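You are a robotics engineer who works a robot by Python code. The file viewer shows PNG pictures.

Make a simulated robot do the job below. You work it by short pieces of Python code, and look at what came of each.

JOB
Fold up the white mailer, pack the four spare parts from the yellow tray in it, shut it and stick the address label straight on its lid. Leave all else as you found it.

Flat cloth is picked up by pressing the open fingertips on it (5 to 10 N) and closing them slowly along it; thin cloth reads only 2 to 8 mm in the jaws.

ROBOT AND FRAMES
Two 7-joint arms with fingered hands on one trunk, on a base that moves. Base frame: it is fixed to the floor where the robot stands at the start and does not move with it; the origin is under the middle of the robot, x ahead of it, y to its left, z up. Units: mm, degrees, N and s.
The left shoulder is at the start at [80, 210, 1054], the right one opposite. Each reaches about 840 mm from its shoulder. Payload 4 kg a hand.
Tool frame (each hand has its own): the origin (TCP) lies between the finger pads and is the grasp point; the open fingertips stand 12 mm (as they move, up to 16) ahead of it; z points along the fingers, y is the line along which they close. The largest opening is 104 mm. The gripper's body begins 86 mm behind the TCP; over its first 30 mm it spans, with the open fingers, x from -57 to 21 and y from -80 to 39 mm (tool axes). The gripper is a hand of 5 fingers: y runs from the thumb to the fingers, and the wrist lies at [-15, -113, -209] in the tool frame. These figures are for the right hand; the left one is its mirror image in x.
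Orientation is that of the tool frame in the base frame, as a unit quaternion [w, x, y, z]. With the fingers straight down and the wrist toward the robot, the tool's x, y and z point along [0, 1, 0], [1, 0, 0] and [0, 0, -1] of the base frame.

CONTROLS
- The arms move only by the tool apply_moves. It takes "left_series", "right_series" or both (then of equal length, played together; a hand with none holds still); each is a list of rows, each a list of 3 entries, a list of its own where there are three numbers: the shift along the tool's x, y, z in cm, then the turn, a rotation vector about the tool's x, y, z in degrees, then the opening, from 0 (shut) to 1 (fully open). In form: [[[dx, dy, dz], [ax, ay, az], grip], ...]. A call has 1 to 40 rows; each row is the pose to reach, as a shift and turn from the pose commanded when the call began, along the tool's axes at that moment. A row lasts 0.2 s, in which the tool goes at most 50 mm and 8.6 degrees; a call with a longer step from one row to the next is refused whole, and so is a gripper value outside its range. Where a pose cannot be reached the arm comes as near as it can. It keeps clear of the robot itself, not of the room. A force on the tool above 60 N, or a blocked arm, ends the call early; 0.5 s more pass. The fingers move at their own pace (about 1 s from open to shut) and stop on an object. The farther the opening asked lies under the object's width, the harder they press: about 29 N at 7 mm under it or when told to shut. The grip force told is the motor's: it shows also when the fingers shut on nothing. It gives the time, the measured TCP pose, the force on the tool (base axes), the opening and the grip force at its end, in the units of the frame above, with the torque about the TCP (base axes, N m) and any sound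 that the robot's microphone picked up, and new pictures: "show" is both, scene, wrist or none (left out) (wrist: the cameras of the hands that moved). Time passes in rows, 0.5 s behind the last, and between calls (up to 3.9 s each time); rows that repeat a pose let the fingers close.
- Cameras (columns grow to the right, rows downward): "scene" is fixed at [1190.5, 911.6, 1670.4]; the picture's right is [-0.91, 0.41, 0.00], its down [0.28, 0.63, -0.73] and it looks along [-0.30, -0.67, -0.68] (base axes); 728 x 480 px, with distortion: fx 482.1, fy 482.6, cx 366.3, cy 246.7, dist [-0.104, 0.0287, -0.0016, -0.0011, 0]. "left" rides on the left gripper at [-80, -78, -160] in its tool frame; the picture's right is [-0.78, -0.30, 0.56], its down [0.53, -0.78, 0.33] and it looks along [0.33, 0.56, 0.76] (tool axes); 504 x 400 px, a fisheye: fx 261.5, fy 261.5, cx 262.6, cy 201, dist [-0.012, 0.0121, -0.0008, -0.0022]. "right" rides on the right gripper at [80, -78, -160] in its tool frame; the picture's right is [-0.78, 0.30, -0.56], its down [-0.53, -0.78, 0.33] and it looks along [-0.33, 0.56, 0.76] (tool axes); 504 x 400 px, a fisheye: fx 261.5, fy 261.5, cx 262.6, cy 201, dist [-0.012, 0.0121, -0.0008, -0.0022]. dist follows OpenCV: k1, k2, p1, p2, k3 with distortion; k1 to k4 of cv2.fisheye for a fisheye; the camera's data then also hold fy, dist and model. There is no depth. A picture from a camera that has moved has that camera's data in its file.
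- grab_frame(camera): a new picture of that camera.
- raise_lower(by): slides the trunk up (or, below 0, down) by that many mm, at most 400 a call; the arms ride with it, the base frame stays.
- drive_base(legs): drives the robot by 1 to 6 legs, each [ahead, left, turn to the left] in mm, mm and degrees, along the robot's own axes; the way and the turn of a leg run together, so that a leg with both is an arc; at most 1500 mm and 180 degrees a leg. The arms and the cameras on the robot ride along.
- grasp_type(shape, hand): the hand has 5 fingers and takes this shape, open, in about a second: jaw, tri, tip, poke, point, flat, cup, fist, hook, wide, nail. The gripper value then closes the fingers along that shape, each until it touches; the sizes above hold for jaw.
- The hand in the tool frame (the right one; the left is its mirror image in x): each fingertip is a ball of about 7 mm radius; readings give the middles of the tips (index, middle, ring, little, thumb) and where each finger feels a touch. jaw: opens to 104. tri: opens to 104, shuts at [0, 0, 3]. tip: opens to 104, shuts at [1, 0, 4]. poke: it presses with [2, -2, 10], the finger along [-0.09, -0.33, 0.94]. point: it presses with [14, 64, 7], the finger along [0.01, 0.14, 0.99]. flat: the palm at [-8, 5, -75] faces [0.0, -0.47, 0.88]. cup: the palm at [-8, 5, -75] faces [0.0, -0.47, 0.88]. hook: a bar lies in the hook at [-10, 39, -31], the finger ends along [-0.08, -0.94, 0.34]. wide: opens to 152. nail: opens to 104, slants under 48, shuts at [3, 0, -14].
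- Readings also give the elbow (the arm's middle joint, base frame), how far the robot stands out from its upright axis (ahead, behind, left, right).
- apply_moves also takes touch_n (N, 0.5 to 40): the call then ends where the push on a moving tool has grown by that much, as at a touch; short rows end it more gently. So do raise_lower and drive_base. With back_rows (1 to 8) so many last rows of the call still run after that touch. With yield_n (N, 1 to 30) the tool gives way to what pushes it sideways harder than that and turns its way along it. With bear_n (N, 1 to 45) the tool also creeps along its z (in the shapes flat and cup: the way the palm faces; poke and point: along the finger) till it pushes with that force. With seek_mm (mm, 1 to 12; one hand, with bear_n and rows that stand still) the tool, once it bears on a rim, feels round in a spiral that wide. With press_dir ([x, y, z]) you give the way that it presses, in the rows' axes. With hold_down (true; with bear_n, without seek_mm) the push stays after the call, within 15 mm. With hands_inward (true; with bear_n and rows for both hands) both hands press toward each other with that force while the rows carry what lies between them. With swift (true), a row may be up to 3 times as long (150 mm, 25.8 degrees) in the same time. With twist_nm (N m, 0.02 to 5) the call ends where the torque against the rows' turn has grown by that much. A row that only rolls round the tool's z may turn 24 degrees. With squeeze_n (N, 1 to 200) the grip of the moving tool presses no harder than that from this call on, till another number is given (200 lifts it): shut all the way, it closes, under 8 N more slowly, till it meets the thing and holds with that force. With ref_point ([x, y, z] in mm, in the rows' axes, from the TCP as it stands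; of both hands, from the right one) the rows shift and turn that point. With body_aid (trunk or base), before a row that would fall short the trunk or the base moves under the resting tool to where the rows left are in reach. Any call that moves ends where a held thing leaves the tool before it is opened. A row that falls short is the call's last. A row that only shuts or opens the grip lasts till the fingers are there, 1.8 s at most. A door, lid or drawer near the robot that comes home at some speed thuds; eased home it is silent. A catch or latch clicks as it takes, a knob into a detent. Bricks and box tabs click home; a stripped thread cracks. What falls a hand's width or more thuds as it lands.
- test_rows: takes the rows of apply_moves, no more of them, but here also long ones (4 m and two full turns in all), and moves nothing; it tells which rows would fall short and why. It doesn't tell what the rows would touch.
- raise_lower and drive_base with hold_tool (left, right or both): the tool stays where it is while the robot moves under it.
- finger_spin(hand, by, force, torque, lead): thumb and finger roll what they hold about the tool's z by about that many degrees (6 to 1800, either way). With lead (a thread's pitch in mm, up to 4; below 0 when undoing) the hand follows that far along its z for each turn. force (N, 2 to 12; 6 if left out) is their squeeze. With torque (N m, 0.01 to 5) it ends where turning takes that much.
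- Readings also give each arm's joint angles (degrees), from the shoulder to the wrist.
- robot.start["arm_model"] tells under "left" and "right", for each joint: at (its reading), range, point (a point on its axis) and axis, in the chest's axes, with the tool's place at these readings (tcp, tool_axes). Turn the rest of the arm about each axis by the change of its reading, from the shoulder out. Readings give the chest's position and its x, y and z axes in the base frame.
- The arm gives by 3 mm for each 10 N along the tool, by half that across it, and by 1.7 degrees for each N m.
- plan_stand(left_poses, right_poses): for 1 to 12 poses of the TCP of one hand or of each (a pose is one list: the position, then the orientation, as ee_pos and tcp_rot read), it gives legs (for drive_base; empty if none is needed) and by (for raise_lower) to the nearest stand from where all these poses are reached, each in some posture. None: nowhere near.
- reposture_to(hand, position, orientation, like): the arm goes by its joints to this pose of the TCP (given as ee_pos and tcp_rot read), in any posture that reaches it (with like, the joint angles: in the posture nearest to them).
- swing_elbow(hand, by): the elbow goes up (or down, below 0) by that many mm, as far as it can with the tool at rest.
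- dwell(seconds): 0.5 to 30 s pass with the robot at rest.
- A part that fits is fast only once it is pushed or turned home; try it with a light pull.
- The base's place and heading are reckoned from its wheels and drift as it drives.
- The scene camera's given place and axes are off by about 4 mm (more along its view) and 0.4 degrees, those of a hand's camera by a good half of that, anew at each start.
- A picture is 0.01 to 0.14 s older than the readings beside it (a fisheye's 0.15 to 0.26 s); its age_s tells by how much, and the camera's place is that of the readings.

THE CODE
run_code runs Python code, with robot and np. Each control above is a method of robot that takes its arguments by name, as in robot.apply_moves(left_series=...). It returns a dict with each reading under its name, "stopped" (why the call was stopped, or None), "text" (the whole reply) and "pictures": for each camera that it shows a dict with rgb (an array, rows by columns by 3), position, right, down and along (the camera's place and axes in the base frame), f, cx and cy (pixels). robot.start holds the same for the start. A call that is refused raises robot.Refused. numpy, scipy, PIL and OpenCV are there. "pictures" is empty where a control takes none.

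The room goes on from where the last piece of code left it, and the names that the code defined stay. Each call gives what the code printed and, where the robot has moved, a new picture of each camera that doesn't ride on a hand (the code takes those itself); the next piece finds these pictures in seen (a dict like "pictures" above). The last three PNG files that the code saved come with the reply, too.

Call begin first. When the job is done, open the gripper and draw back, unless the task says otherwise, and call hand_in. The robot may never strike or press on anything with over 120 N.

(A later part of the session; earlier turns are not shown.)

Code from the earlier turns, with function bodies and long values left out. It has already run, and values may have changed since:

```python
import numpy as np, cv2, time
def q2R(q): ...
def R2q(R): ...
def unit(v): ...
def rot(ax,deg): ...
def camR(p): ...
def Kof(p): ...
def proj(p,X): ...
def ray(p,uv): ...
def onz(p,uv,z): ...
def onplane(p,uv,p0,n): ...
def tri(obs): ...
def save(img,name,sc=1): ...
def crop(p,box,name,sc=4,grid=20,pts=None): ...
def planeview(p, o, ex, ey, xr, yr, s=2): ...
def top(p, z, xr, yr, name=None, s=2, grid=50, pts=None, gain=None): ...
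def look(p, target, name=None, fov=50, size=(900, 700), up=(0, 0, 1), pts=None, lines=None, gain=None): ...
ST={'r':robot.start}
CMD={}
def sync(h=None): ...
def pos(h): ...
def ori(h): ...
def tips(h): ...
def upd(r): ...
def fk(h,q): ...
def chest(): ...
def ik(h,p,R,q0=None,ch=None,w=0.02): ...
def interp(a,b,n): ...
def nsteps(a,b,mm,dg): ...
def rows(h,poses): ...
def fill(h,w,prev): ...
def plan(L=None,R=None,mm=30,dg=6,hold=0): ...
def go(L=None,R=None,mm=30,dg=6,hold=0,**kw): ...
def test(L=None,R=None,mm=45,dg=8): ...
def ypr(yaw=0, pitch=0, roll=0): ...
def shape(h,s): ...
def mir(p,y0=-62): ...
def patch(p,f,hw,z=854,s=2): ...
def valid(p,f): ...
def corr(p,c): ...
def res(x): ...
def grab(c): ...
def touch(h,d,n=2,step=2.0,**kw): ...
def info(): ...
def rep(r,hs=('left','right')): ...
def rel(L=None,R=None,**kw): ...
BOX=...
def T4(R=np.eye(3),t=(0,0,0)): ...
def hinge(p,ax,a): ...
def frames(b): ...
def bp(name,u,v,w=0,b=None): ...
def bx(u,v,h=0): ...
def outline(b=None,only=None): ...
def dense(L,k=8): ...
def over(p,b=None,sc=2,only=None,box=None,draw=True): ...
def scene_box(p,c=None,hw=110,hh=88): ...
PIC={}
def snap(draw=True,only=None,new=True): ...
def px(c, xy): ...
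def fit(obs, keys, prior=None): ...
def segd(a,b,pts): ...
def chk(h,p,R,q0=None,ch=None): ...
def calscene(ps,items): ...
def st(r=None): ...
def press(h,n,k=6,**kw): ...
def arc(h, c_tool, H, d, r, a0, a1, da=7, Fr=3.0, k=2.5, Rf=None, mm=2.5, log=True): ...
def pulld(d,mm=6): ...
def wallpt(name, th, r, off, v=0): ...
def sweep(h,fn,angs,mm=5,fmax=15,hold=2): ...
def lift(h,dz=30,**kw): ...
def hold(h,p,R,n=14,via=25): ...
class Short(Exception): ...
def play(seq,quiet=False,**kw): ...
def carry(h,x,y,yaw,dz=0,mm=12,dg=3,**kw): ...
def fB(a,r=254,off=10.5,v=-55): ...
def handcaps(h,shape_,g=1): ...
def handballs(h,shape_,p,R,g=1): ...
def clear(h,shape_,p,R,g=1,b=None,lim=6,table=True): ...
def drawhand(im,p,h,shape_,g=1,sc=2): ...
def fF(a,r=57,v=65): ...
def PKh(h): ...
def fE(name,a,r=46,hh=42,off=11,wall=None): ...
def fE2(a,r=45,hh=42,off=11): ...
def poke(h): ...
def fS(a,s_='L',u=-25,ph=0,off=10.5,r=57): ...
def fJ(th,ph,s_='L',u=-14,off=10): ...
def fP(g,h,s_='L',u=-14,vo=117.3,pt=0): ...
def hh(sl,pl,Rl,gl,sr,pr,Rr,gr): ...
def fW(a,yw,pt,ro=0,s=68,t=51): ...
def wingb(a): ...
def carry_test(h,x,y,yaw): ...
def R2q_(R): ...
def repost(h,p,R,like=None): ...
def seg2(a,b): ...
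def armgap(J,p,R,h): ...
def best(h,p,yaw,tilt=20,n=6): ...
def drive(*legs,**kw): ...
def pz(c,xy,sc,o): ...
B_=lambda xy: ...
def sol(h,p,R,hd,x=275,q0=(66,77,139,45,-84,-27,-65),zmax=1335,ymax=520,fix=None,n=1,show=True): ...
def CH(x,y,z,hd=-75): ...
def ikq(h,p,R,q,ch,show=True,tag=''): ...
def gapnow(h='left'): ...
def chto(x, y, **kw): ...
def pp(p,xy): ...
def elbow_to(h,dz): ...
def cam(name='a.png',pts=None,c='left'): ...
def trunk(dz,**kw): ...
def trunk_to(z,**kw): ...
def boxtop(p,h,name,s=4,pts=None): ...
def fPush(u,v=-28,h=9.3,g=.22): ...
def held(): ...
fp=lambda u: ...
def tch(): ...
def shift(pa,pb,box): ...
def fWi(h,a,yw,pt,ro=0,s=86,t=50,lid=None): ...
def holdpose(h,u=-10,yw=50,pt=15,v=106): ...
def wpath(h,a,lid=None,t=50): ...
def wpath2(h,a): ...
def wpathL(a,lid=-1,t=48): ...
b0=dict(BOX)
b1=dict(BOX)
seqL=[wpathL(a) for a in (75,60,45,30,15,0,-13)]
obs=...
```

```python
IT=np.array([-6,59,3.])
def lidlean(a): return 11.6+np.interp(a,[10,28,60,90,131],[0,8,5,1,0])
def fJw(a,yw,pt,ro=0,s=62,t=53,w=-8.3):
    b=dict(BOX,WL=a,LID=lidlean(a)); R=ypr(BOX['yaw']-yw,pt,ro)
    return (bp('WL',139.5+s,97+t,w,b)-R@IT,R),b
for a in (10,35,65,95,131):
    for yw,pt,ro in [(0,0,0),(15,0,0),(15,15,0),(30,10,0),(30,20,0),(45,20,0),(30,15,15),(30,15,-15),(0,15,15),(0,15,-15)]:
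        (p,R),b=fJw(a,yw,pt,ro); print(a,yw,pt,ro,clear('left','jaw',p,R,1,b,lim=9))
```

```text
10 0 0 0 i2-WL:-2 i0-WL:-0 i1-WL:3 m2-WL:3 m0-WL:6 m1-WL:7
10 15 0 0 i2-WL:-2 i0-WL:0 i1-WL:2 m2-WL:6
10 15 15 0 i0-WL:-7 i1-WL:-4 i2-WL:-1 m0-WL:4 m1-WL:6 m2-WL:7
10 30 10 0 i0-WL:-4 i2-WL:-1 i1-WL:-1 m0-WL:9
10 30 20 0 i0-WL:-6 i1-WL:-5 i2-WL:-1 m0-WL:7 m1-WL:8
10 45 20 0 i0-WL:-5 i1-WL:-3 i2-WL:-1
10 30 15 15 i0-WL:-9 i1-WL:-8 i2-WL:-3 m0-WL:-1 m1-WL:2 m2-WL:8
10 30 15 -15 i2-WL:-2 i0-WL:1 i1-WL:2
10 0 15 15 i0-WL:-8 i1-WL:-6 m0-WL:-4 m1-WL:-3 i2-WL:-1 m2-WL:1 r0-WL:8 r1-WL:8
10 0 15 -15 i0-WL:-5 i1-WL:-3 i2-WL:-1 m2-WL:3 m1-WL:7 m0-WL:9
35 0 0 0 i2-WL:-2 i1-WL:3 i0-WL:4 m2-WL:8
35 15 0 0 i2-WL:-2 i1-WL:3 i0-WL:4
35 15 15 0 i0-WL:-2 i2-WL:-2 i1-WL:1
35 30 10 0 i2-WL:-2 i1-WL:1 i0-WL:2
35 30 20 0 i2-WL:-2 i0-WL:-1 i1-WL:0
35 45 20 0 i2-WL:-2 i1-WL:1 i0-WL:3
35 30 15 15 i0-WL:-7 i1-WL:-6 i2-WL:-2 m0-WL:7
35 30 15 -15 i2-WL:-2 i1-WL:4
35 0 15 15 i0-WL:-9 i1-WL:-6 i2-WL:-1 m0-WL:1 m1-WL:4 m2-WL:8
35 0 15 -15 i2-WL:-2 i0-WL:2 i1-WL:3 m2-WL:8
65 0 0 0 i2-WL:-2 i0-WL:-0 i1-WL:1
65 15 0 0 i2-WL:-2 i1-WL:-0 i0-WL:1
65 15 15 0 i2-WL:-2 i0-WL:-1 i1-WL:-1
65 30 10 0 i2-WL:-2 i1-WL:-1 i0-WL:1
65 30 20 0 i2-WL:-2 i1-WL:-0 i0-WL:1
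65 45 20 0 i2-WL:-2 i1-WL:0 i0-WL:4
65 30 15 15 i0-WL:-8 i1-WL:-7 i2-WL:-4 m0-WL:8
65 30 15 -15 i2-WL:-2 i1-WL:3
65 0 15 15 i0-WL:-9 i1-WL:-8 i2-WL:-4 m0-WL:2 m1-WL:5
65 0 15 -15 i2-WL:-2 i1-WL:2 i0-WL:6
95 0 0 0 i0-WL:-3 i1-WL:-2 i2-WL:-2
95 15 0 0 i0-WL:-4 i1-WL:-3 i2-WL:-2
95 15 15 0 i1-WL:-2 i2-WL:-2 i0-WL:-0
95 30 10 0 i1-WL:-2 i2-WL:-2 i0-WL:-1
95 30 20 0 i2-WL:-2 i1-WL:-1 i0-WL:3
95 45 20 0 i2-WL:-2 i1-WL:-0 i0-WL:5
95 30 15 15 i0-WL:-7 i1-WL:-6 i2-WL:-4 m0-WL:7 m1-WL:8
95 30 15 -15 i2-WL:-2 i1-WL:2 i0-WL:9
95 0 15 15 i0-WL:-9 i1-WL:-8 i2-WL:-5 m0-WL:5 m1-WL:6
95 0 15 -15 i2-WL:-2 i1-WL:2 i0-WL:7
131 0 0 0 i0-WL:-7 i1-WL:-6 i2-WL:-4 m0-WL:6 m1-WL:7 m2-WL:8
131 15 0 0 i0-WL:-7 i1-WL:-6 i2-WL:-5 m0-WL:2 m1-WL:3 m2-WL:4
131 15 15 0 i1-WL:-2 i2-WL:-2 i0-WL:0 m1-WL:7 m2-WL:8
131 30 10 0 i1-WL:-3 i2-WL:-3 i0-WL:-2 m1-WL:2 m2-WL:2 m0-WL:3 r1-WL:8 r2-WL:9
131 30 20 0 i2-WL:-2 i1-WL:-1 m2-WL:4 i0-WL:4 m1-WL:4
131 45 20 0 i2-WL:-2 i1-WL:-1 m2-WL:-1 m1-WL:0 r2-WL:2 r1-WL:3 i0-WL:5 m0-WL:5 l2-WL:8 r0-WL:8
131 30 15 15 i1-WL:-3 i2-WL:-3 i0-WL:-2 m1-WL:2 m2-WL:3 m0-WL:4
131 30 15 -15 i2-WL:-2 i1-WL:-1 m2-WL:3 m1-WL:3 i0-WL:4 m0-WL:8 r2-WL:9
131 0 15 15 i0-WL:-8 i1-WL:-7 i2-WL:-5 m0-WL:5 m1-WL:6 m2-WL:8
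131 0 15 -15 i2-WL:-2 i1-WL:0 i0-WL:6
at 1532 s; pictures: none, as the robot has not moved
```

```python
def wJ(a,full=False,**kw):
    A=[10,35,65,95,131]; o=fJw(a,np.interp(a,A,[15,18,25,27,20]),np.interp(a,A,[-2,3,12,18,20]),np.interp(a,A,[0,-2,-8,-10,-8]),**kw); return o if full else o[0]
pH2,RH2=holdpose('right',u=-20,v=106.5,yw=85,pt=32)
for l in (12,22): print(clear('right','poke',pH2,RH2,1,dict(BOX,LID=l),lim=20))
q=ST['r']['left_joint angles']; ch=chest()
preJ=wJ(10,w=-17); abvJ=(preJ[0]+[8,0,65],preJ[1])
print('pre',clear('left','jaw',*preJ,1,None,lim=15),'| abv',clear('left','jaw',*abvJ,1,None,lim=25))
q=ikq('left',*abvJ,q,ch)
for a in (10,35,65,95,131):
    (p,R),b=wJ(a,True); q=ikq('left',p,R,q,ch,tag=str(a)); print('   ',clear('left','jaw',p,R,1,b,lim=14),hh('jaw',p,R,1,'poke',pH2,RH2,1))
    cm=p+R@[-80,-78,-160]; cr=pH2+RH2@[80,-78,-160]; print('    cams',cm.round(),cr.round())
```

```text
i2-PR:-2 m0-WR:-0 i2-SR:0 m1-WR:1 r0-WR:2 i2-IR:3 r1-WR:3 i2-FR:8 l0-WR:14 l1-WR:15 i1-PR:16 i1-SR:18 i0-WR:18 palm-WR:19 i1-WR:19 i1-IR:19
m0-WR:-5 m1-WR:-4 i2-PR:-2 i2-SR:0 r0-WR:2 i2-IR:3 r1-WR:3 i2-FR:8 i0-WR:9 i1-WR:10 l0-WR:13 i2-WR:14 l1-WR:14 i1-PR:16 i1-SR:18 m2-WR:18 palm-WR:19 i1-IR:19
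pre i2-WL:7 i0-WL:9 i1-WL:12 | abv 
 [ 827.   98. 1058.] q [  48.   95. -102.   90.   74.  -49.   38.] err 0.0 0.0 elbow [ 530.  358. 1334.] gap 142
10 [810.  97. 992.] q [  49.   87. -108.   91.   61.  -44.   45.] err 0.0 0.0 elbow [ 529.  361. 1295.] gap 119
    i2-WL:-2 i0-WL:1 i1-WL:3 m2-WL:6 m0-WL:10 m1-WL:10 i2-m0:245
    cams [ 719.   39. 1155.] [ 690. -328. 1031.]
35 [782.  94. 979.] q [  56.   82. -109.   99.   50.  -39.   48.] err 0.0 0.0 elbow [ 496.  384. 1269.] gap 112
    i2-WL:-2 i1-WL:3 i0-WL:4 m2-WL:12 i2-m0:233
    cams [ 676.   51. 1138.] [ 690. -328. 1031.]
65 [768.  83. 967.] q [  64.   78. -115.   99.   49.  -21.   41.] err 0.0 0.0 elbow [ 463.  399. 1251.] gap 94
    i2-WL:-2 i1-WL:2 i0-WL:5 i2-m0:213
    cams [ 643.   79. 1117.] [ 690. -328. 1031.]
95 [765.  57. 963.] q [  66.   71. -114.   99.   42.  -17.   39.] err 0.0 0.0 elbow [ 447.  396. 1212.] gap 103
    i2-WL:-2 i1-WL:1 i0-WL:7 m2-WL:12 i2-m0:186
    cams [ 628.   70. 1102.] [ 690. -328. 1031.]
131 [770.  19. 963.] q [  65.   53. -106.  103.   19.  -34.   47.] err 0.0 0.0 elbow [ 431.  355. 1126.] gap 153
    i2-WL:-2 i1-WL:-0 i0-WL:6 m2-WL:6 m1-WL:7 t2-F:11 t2-FL:13 t2-SL:13 m0-WL:13 i2-m0:155
    cams [ 627.   11. 1096.] [ 690. -328. 1031.]
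at 1532 s; pictures: none, as the robot has not moved
```

```python
def holdpose2(h,u,v,yw,pt,ro):
    sg=-1 if h=='right' else 1
    R=ypr(BOX['yaw']-sg*yw,pt,-sg*ro); return bx(u,sg*v,82)-R@PKh(h),R
for yw,pt,ro in [(20,20,15),(20,20,-15),(35,25,0),(35,25,15),(35,25,-15),(50,25,-15),(50,25,15)]:
    p,R=holdpose2('right',-22,106.5,yw,pt,ro); print(yw,pt,ro,(R@[-15,-113,-209]).round(),clear('right','poke',p,R,1,dict(BOX,LID=22),lim=18))
```

```text
20 20 15 [-141. -123.  147.] i2-PR:-2 i2-SR:1 i2-IR:2 i2-FR:7 i0-WR:8 i1-WR:9 m0-WR:14 i2-WR:15 i1-PR:15 m1-WR:15 i1-SR:18
20 20 -15 [-180.  -22.  155.] m0-WR:-3 i2-PR:-2 m1-WR:-0 i2-SR:1 i0-WR:2 i2-IR:2 i1-WR:3 i2-FR:7 palm-WR:10 i2-WR:13 r0-WR:13 t1-PR:14 i1-PR:15 r1-WR:16 t1-SR:17 t2-PR:17 t1-IR:17 i1-IR:18 i1-SR:18
35 25 0 [-148. -121.  142.] i2-PR:-2 i2-SR:1 i2-IR:2 m0-WR:4 m1-WR:5 i0-WR:5 i1-WR:6 i2-FR:7 palm-WR:14 i2-WR:15 i1-PR:16 i1-SR:18
35 25 15 [-114. -162.  132.] i2-PR:-2 i2-SR:1 i2-IR:2 i2-FR:7 i0-WR:8 i1-WR:9 m0-WR:10 m1-WR:11 i2-WR:15 i1-PR:15 i1-SR:17
35 25 -15 [-178.  -75.  139.] m0-WR:-3 m1-WR:-2 i2-PR:-2 i2-SR:1 i2-IR:2 i2-FR:7 i0-WR:8 i1-WR:9 t1-PR:13 r0-WR:13 r1-WR:14 t1-SR:14 i1-PR:15 palm-WR:15 t2-PR:15 i2-WR:16 t2-SR:17 t1-FR:18 i1-IR:18 i1-SR:18 t1-IR:18
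50 25 -15 [-153. -119.  139.] m0-WR:-5 m1-WR:-4 i2-PR:-2 i2-SR:1 i2-IR:2 i2-FR:7 r0-WR:9 i0-WR:10 r1-WR:10 i1-WR:11 i1-PR:15 palm-WR:16 i2-WR:16 i1-SR:18 i1-IR:18 t1-PR:18
50 25 15 [ -68. -186.  132.] i2-PR:-2 i2-SR:1 i2-IR:2 m0-WR:3 m1-WR:4 i0-WR:6 i2-FR:7 i1-WR:7 i2-WR:14 i1-PR:15 r0-WR:17 i1-SR:17 palm-WR:18
at 1532 s; pictures: none, as the robot has not moved
```

```python
pH2,RH2=holdpose2('right',-22,106.5,20,20,15)
r=go(L=[(CMD['left'][0]+[0,20,70],)],R=[(CMD['right'][0]+[-10,-20,15],)],mm=15,quiet=True)
r=go(L=[(abvJ[0]+[10,10,30],abvJ[1],1)],R=[(pH2+[-5,-10,25],RH2)],mm=15); shape('left','jaw')
r=go(L=[(abvJ[0],abvJ[1],1)],R=[(pH2+[0,0,14],RH2)],mm=15,quiet=True)
r=go(L=[(*preJ,1)],mm=10,hold=2); gapnow('left'); info(); snap()
```

```text
t=1536.8 L p=[836.5, 108.8, 1088.2] F=[0.2, -0.7, 0.3] open=0.1 gf=0.0
R p=[771.3, -196.0, 960.0] F=[0.3, 0.4, 0.3] open=0.0 gf=0.0
t=1541.0 L p=[818.7, 97.5, 992.8] F=[0.22, 0.1, 0.01]m open=103.8 gf=0.1
  left_touch: [[-12.1, 36.6, -35.7], None, None, None, None]
left TCP [818.7  97.5 992.8] q [ 51.  66. -87.  90.  50. -62.  29.] elbow [ 503.  349. 1184.] gap 117 chest [ 246.  -73. 1306.]
left elbow [502.0, 347.2, 1183.5] q [50.9, 66.3, -86.6, 89.8, 50.1, -61.7, 28.9] tips [[873.5, 76.0, 987.6], [760.9, 112.9, 993.7]]
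right elbow [384.4, -479.2, 1087.7] q [59.9, 43.1, -94.1, 93.2, 45.2, -30.8, 13.4] tips [[776.4, -181.6, 948.3], [761.5, -195.8, 987.3]]
at 1541 s; pictures: scene, a.png, b.png, c.png
```

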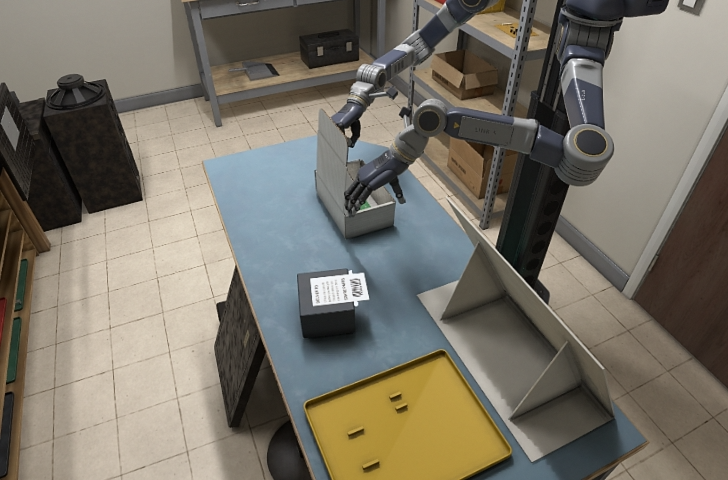

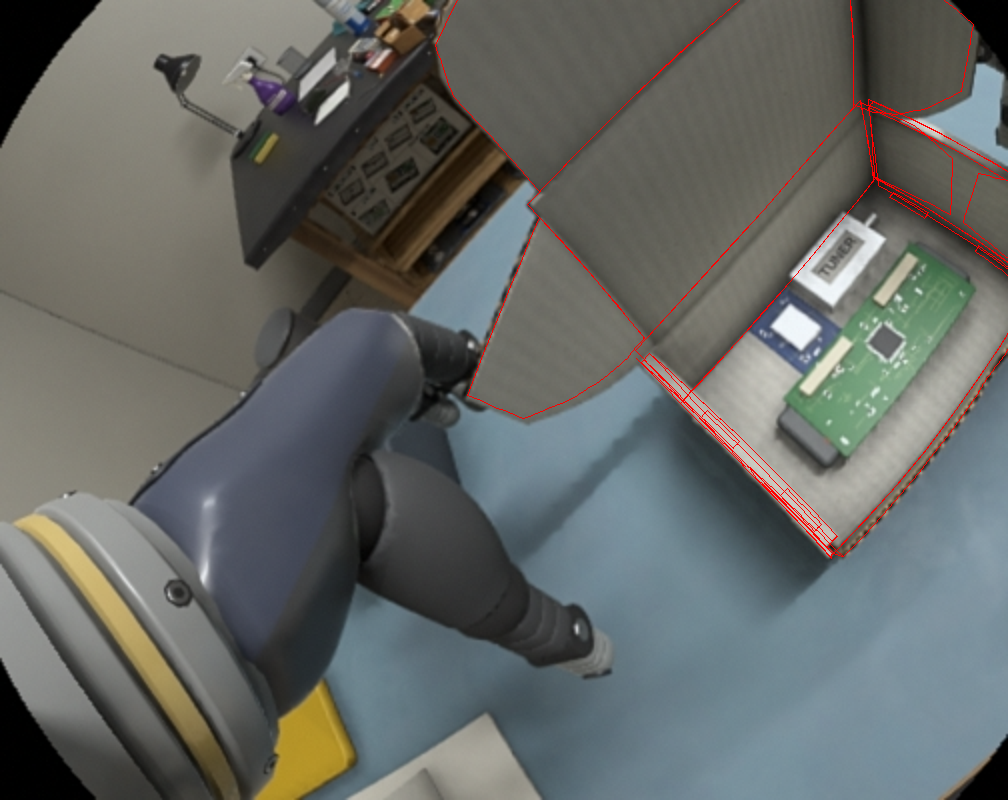

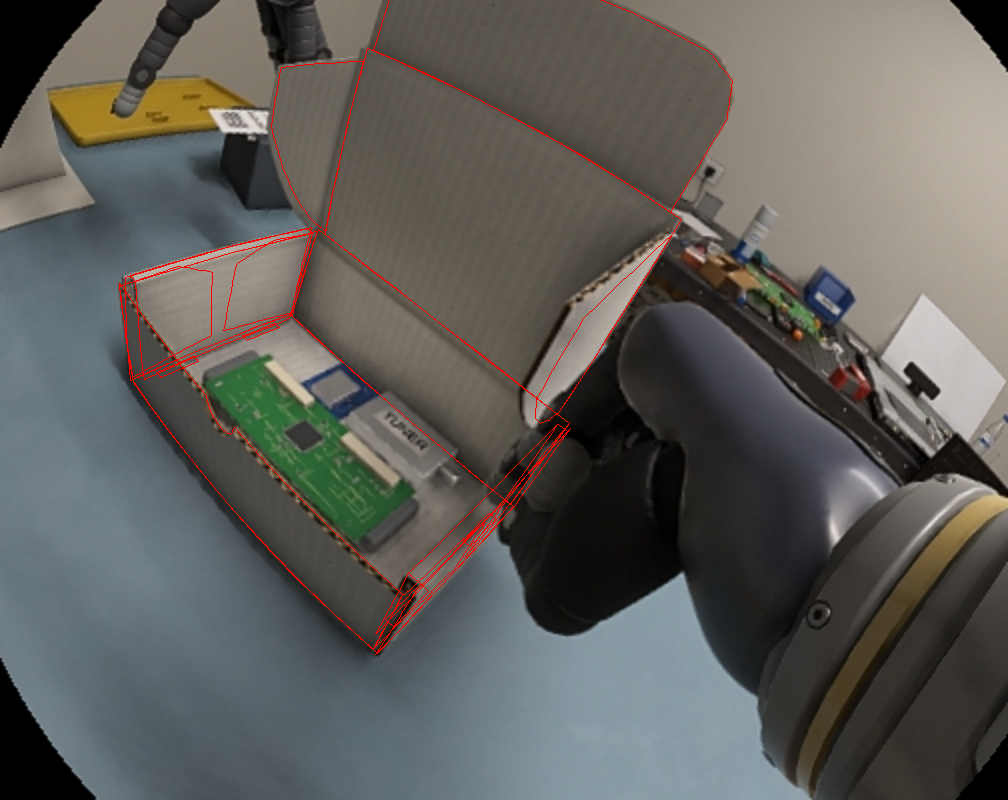

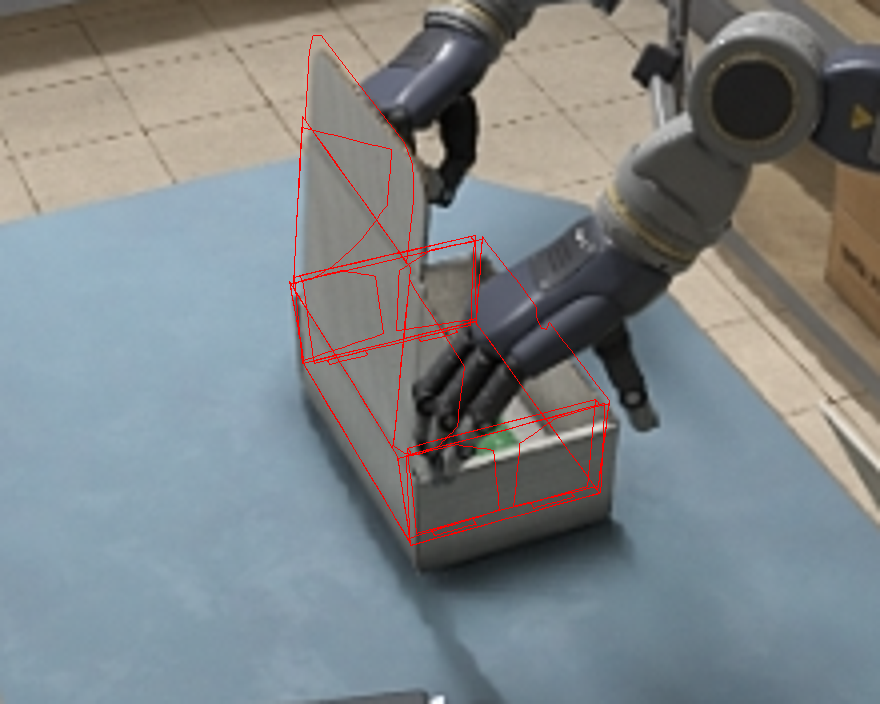

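```python
G_=0.5
IT=np.array([-6,33,3.5])
preJ=wJ(10,w=-18)
r=go(L=[(preJ[0],preJ[1],G_)],mm=4,hold=3); print(r['left_fingertips'],r.get('left_touch'))
IT=np.array(r['left_fingertips'][0]); 
r=hold('right',pH2,RH2,24,via=12)
ok=sweep('left',lambda a:(*wJ(a),G_),[10,20,30,42],mm=5,fmax=5)
PIC['left']=grab('left'); PIC['right']=grab('right'); b=wJ(42,True)[1]
over(PIC['left'],b).save('a.png'); over(PIC['right'],b).save('b.png')
```

```text
t=1543.5 L p=[844.5, 92.4, 992.8] F=[0.15, 0.1, 0.04]m open=51.9 gf=0.2
[[-6.5, 33.1, 4.4], [11.0, 32.8, 3.7], [27.2, 33.1, -0.3], [43.4, 36.2, -11.3], [0.9, -33.6, 3.7]] None
t=1546.5 R p=[778.5, -184.8, 934.1] F=[-2.2, -0.34, 18.48]m open=0.0 gf=0.2
  right_still pressing with: 24
  right_touch: [[-1.7, 2.3, 9.9], None, None, None, None]
a 10 F [-0.1  0.1  0. ] |F| 0.1 e [0.6 0.3 0.7] [] | o [-3.89, -0.51, 23.93] 
a 20 F [ 1.2 -0.1  0.5] |F| 1.3 e [ 0.9 -1.5 -0.3] [(0, [-8.8, 28.8, 5.3])] | o [-4.18, -0.66, 24.23] 
a 30 F [ 1.9 -0.1  0.6] |F| 2.0 e [1.9 0.1 0.8] [(0, [-9.8, 28.6, 5.2])] | o [-3.55, 0.12, 23.0] 
a 42 F [ 2.2  0.5 -0.1] |F| 2.3 e [ 0.1 -0.5 -0.5] [(0, [-9.7, 29.9, 4.3])] | o [-4.95, -0.66, 23.23]
at 1552 s; pictures: scene, a.png, b.png
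```

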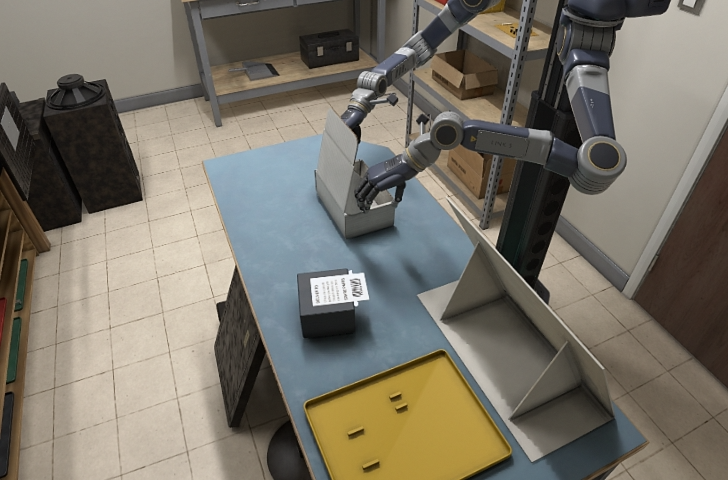

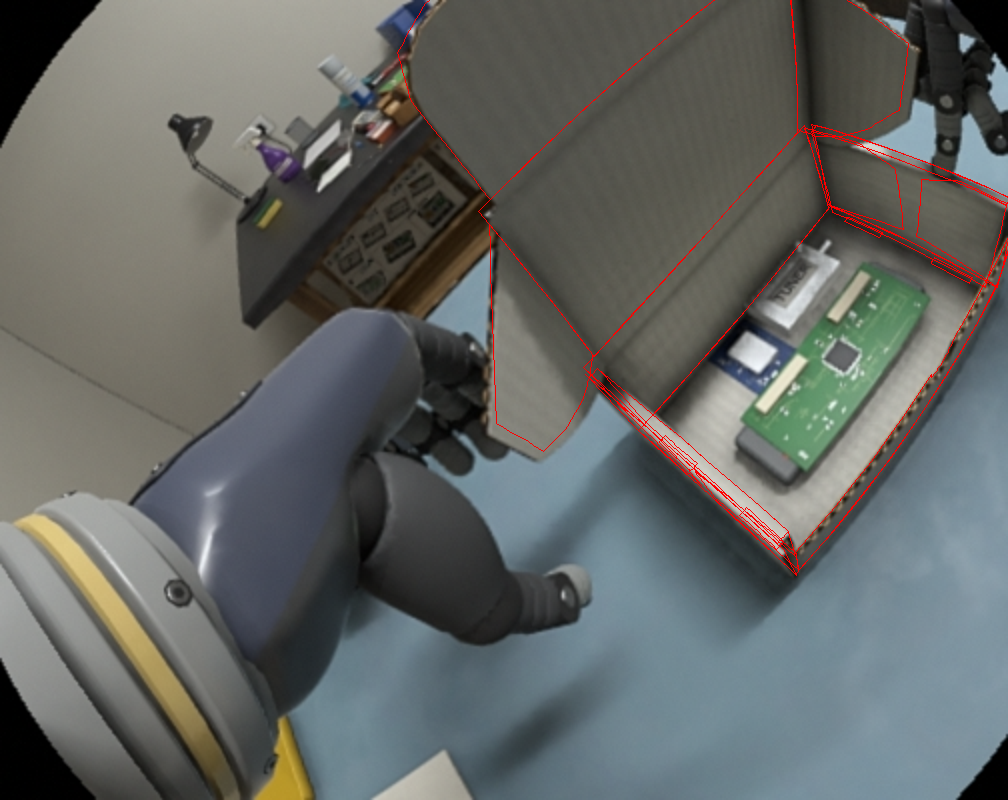

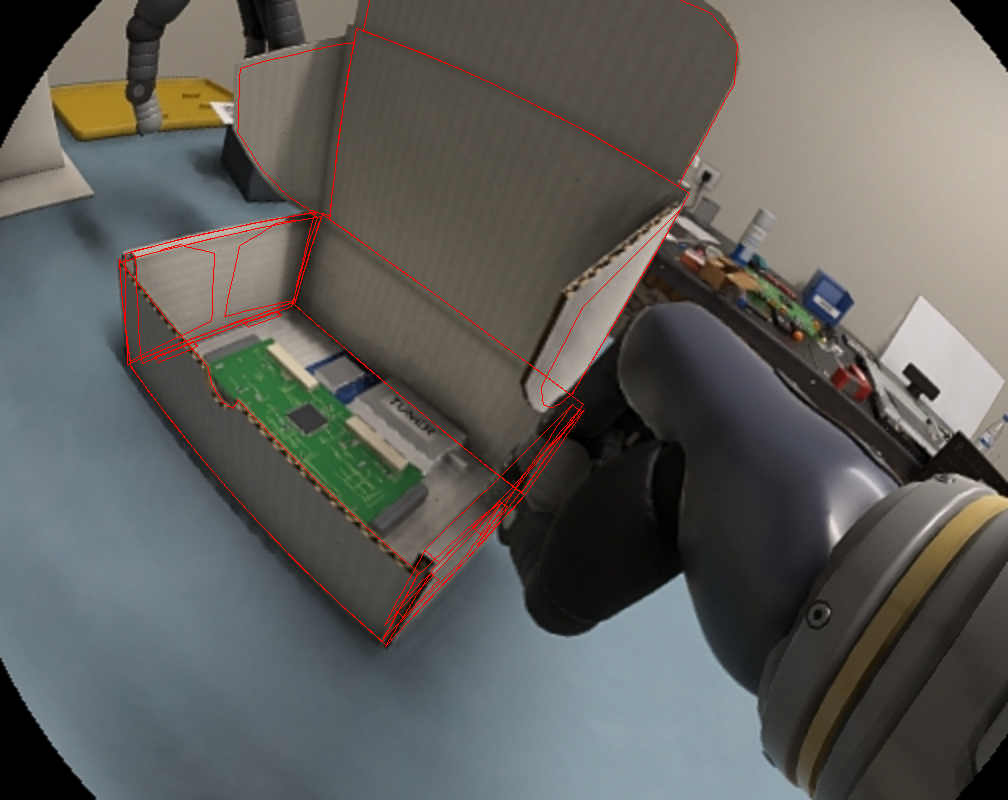

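```python
bad=False
for a in (55,70,85,100,115,128):
    (p,R),b=wJ(a,True); s_=clear('left','jaw',p,R,G_,b,lim=10); print(a,s_)
ok=sweep('left',lambda a:(*wJ(a),G_),[55,68,80,92],mm=5,fmax=5); gapnow('left')
PIC['left']=grab('left'); PIC['right']=grab('right'); b=wJ(92,True)[1]
over(PIC['left'],b).save('a.png'); over(PIC['right'],b).save('b.png')
```

```text
55 i2-WL:-1 i1-WL:3 i0-WL:8
70 i2-WL:-1 i1-WL:2 i0-WL:6
85 i2-WL:-1 i1-WL:1 i0-WL:4
100 i2-WL:-1 i1-WL:-1 i0-WL:2
115 i1-WL:-2 i2-WL:-1 i0-WL:0 m1-WL:9 m2-WL:9
128 i1-WL:-3 i2-WL:-2 i0-WL:-1 m1-WL:5 m2-WL:6 m0-WL:7
a 55 F [ 1.8  1.2 -0.1] |F| 2.2 e [-0.5 -0.   1. ] [(0, [-11.9, 30.3, 5.2])] | o [-7.83, -1.9, 22.93] 
a 68 F [ 1.6  1.9 -0.1] |F| 2.4 e [ 0.1  0.4 -0.4] [(0, [-11.1, 32.1, 6.7])] | o [-8.87, -2.37, 23.13] 
a 80 F [ 1.2  1.8 -0.4] |F| 2.2 e [ 0.7  0.6 -0.2] [(0, [-11.2, 35.1, 5.5])] | o [-8.65, -2.7, 22.32] 
a 92 F [0.7 1.9 0.2] |F| 2.1 e [-1.2  0.1  0.7] [(0, [-13.4, 43.2, -9.2])] | o [-8.81, -2.53, 22.88] 
left TCP [785.4  49.8 973.3] q [ 67.  53. -96.  96.  54. -33.   9.] elbow [ 418.  358. 1128.] gap 105 chest [ 240.  -72. 1307.]
at 1557 s; pictures: scene, a.png, b.png
```

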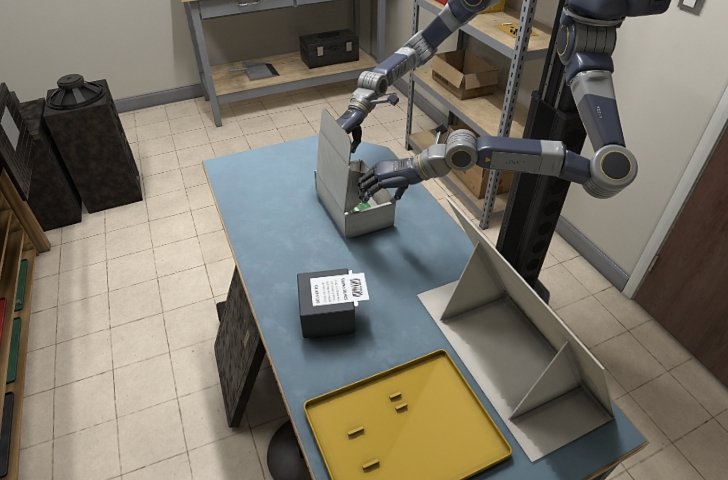

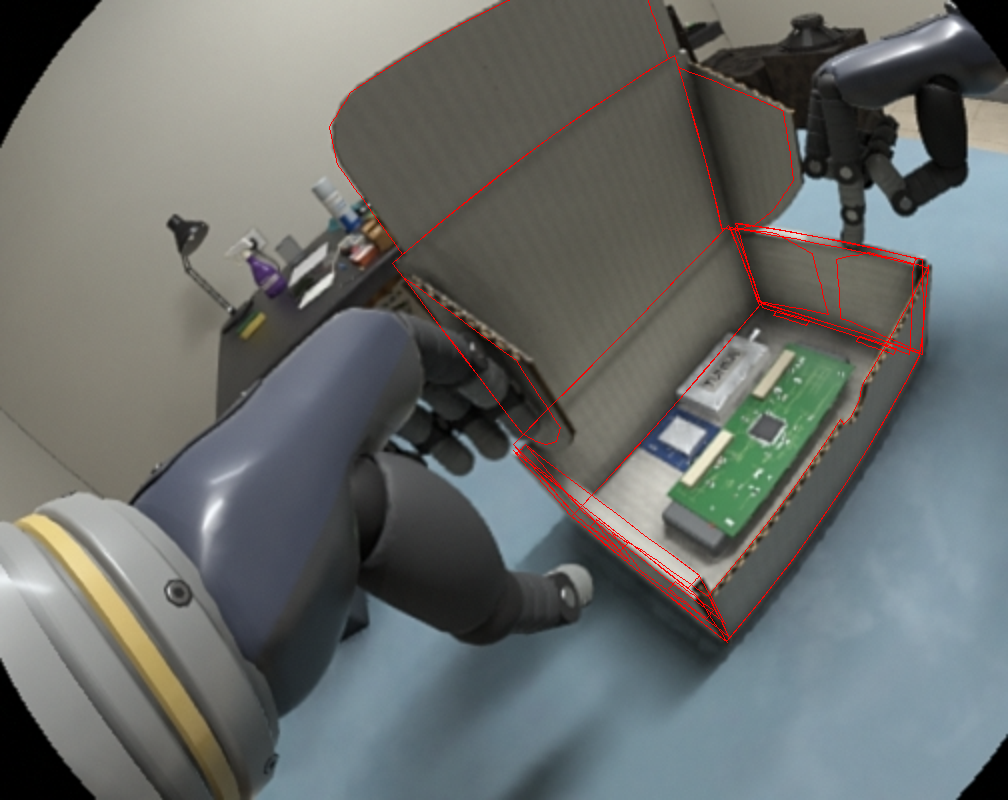

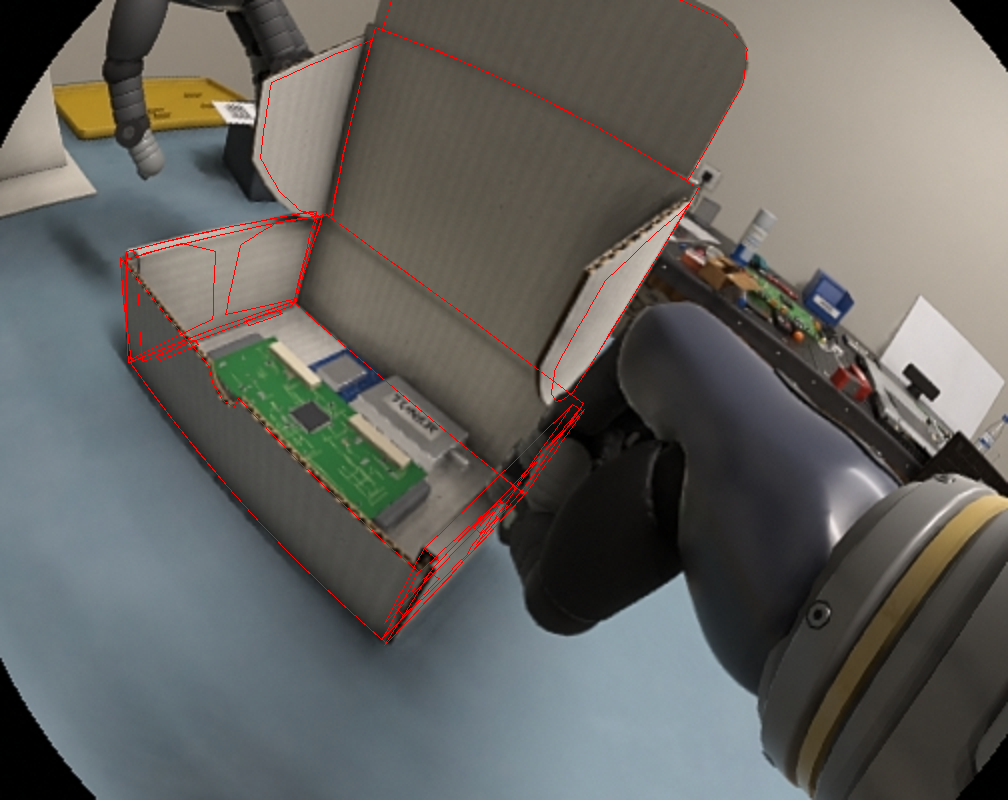

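```python
ok=sweep('left',lambda a:(*wJ(a),G_),[104,114,122],mm=5,fmax=5)
upd(robot.dwell(seconds=1.5))
PIC['left']=grab('left'); over(PIC['left'],wJ(126,True)[1]).save('c.png')
ok=sweep('left',lambda a:(*wJ(a),G_),[105,88,72],mm=6,fmax=5)
PIC['left']=grab('left'); PIC['right']=grab('right'); b=dict(BOX,WL=95,WR=96,LID=12)
over(PIC['left'],b).save('a.png'); over(PIC['right'],b).save('b.png')
```

```text
a 104 F [0.8 1.9 0.8] |F| 2.2 e [0.1 0.7 0.5] [(0, [-13.1, 45.0, -8.7])] | o [-8.1, -2.14, 22.37] 
a 114 F [-0.3  1.7  0.2] |F| 1.7 e [-1.6  0.1  0.1] [(0, [-12.5, 44.8, -7.8])] | o [-8.04, -1.95, 22.55] 
a 122 F [-0.1  1.8  0.1] |F| 1.8 e [-0.5  1.  -0.5] [(0, [-11.3, 46.5, -9.5])] | o [-8.36, -1.95, 22.39] 
a 105 F [-0.   0.6 -0.3] |F| 0.6 e [ 0.3 -0.1 -0.1] [(0, [-9.8, 41.5, 4.8])] | o [-8.35, -1.88, 24.19] 
a 88 F [-0.1  0.1  0.2] |F| 0.3 e [-0.1 -1.  -0.1] [] | o [-8.4, -1.69, 24.06] 
a 72 F [ 0.  -0.3 -0. ] |F| 0.3 e [ 0.6 -0.2  0. ] [] | o [-8.75, -1.73, 24.0]
at 1566 s; pictures: scene, c.png, a.png, b.png
```

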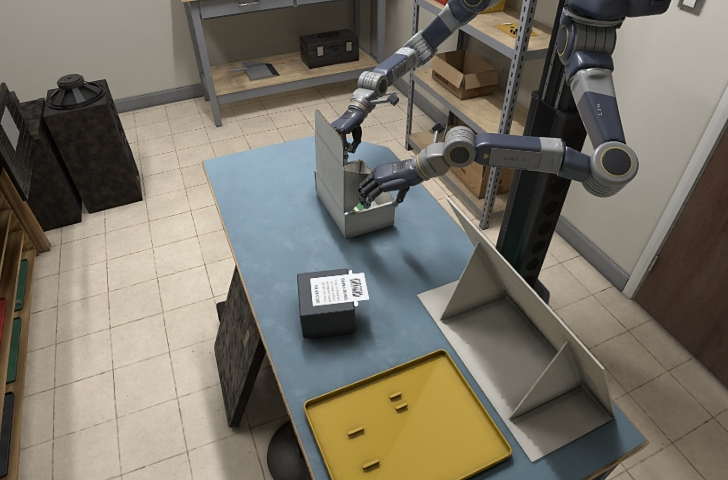

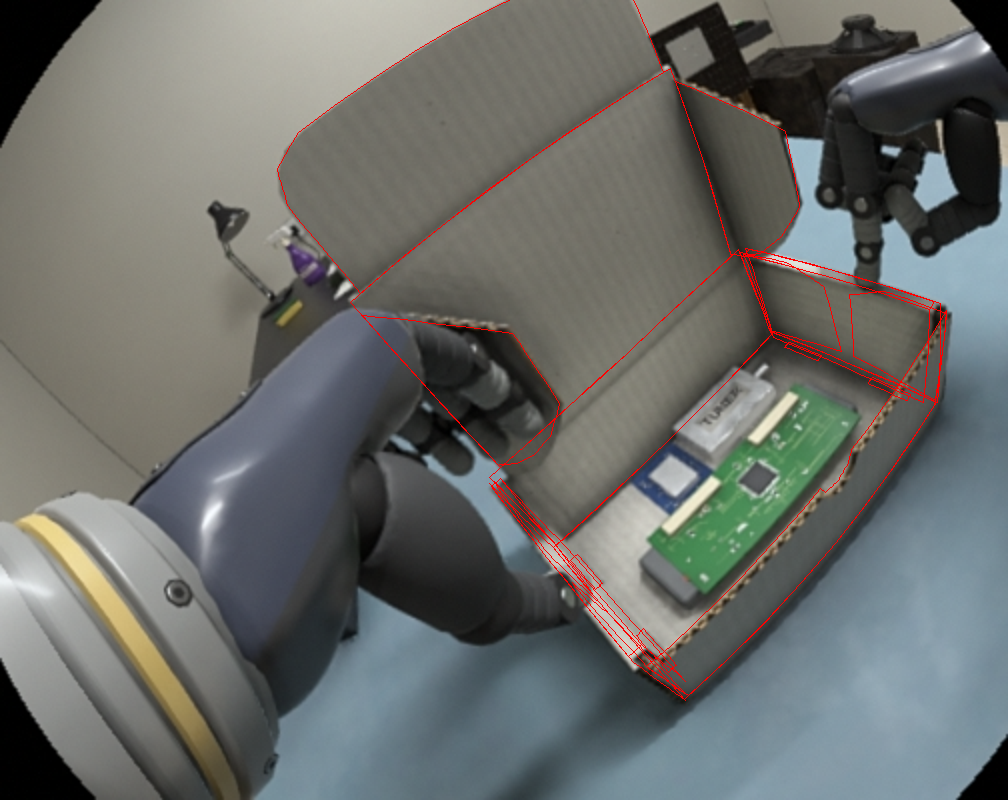

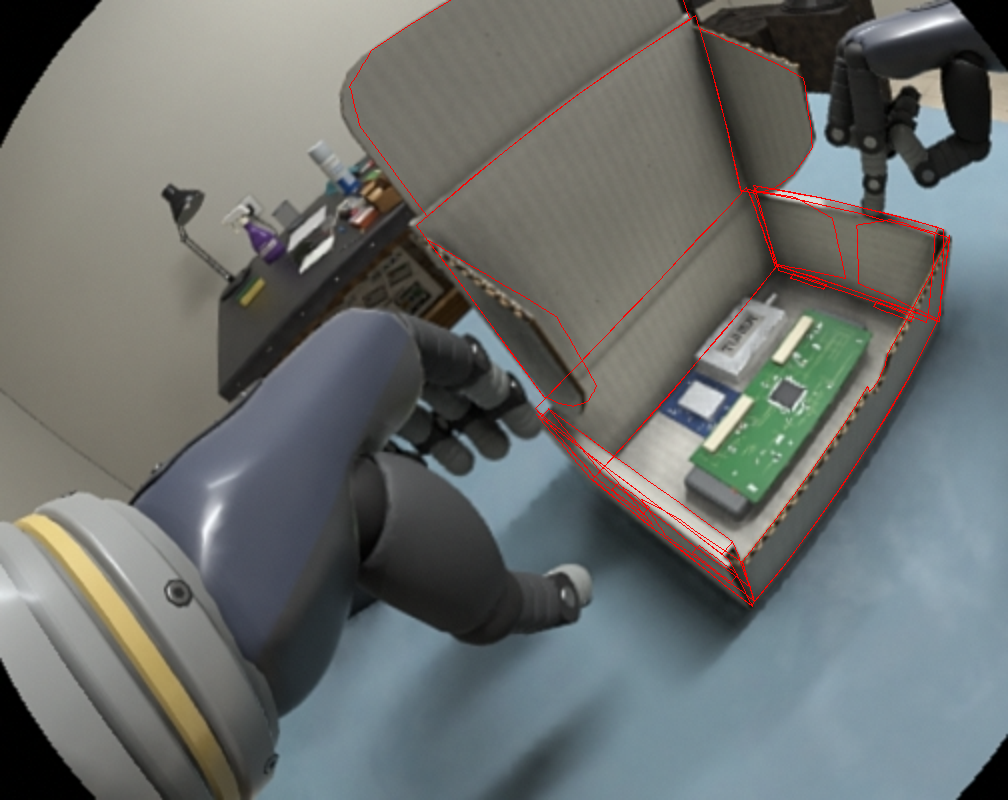

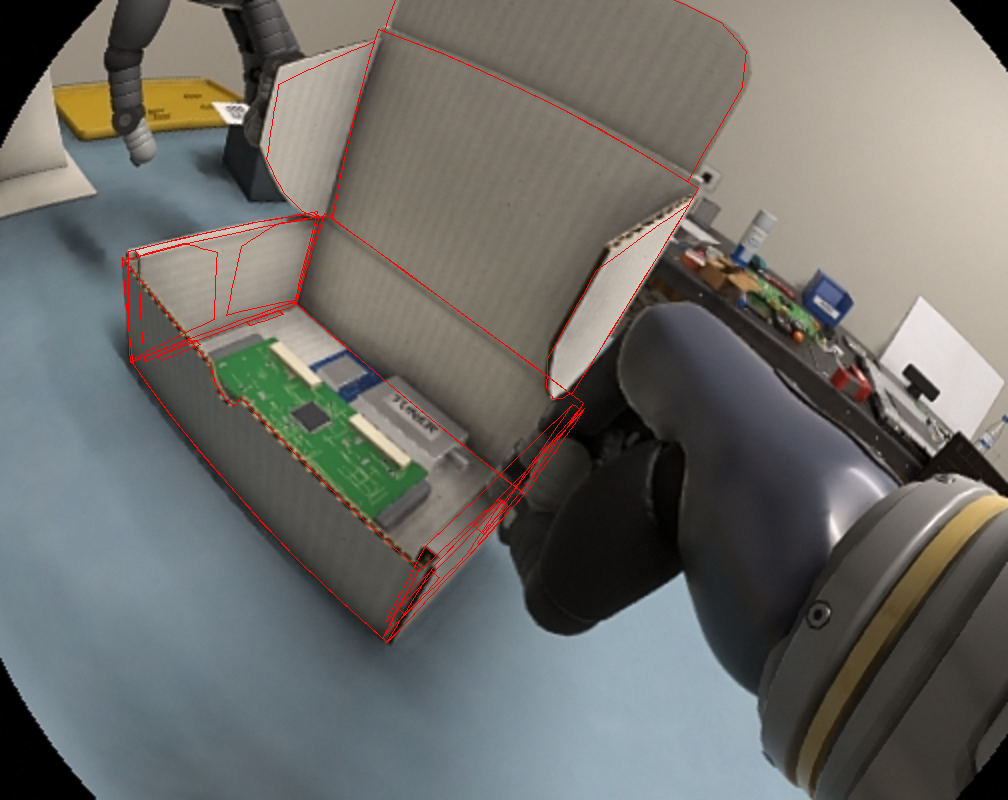

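```python
ok=sweep('left',lambda a:(*wJ(a),G_),[90,108,120,128],mm=5,fmax=5)
upd(robot.dwell(seconds=1.5))
ok=sweep('left',lambda a:(*wJ(a),G_),[108,88,72],mm=6,fmax=5)
r=go(L=[(CMD['left'][0]+[-25,35,10],)],mm=10,quiet=True)
r=go(R=[(CMD['right'][0]+[0,0,25],)],mm=8,quiet=True)
r=go(L=[((740,80,1060),ypr(-20,15),1)],R=[((745,-235,1020),ypr(15,20))],mm=15,hold=2); gapnow('left')
BOX.update(WL=93,WR=95,LID=11); snap()
```

```text
a 90 F [-0.1  0.5 -0.2] |F| 0.5 e [-0.4 -0.3  0.5] [] | o [-7.69, -1.78, 24.36] 
a 108 F [-0.1  0.8 -0.7] |F| 1.0 e [ 0.1 -0.2 -0.9] [(0, [-12.7, 45.4, -7.7])] | o [-8.08, -1.85, 24.33] 
a 120 F [-0.3  1.3 -0.1] |F| 1.4 e [-0.5 -0.1 -0.5] [(0, [-10.0, 40.1, 5.5])] | o [-7.82, -2.11, 23.76] 
a 128 F [-0.4  1.4 -0.6] |F| 1.6 e [-0.8  0.3 -1.5] [(0, [-11.4, 46.9, -7.6])] | o [-7.45, -1.9, 24.35] 
a 108 F [-0.2  0.5 -0.6] |F| 0.8 e [ 0.2  0.6 -2.2] [(0, [-12.8, 45.0, -9.1])] | o [-7.74, -1.67, 24.15] 
a 88 F [0.2 0.2 0. ] |F| 0.4 e [0.  0.5 1.2] [] | o [-7.77, -1.58, 23.92] 
a 72 F [-0.3  0.8 -0.1] |F| 0.8 e [-0.5 -0.2 -0.6] [] | o [-7.01, -1.08, 23.52] 
!! short right [ -0.9   0.6 -16.9] [ 1.6 -0.1  0.1]
t=1578.7 L p=[765.4, 101.9, 980.7] F=[-0.4, -0.7, 0.1] open=52.6 gf=0.0
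R p=[777.6, -184.2, 942.2] F=[-0.6, 0.7, 0.3] open=0.0 gf=0.0
left elbow [393.3, 384.1, 1151.5] q [74.8, 58.5, -98.3, 100.5, 61.5, -37.5, 5.7] tips [[792.1, 81.9, 986.1], [736.9, 116.1, 969.2]]
right elbow [384.1, -474.6, 1085.0] q [59.6, 42.3, -94.2, 91.8, 45.4, -29.9, 12.2] tips [[775.5, -180.7, 940.3], [763.4, -194.4, 979.2]]
Traceback (most recent call last):
  File "code194", line 5, in <module>
    r=go(R=[(CMD['right'][0]+[0,0,25],)],mm=8,quiet=True)
  File "code39", line 23, in play
    rep(r); info(); raise Short(str(r.get('stopped')))
                    ^^^^^^^^^^^^^^^^^^^^^^^^^^^^^^^^^^
Short: None
at 1579 s; pictures: scene
```

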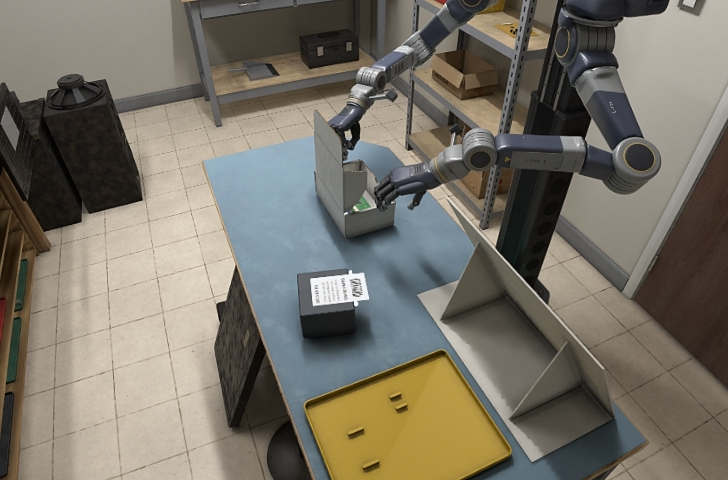

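```python
sync('right')
r=go(R=[(CMD['right'][0]+[0,-5,25],)],mm=8,quiet=True)
r=go(L=[((740,80,1060),ypr(-20,15),1)],R=[((745,-235,1020),ypr(15,20))],mm=15,hold=2); gapnow('left')
BOX.update(WL=93,WR=95,LID=11); snap()
```

```text
t=1582.6 L p=[740.3, 79.9, 1058.8] F=[0.02, 0.18, -0.05]m open=96.7 gf=0.1
R p=[745.1, -235.4, 1021.1] F=[0.1, -0.05, -0.17]m open=0.0 gf=0.1
left TCP [ 740.3   79.9 1058.8] q [ 71.  58. -90. 120.  36. -59.  32.] elbow [ 409.  375. 1145.] gap 166 chest [ 244.  -73. 1305.]
at 1583 s; pictures: scene, a.png, b.png, c.png
```

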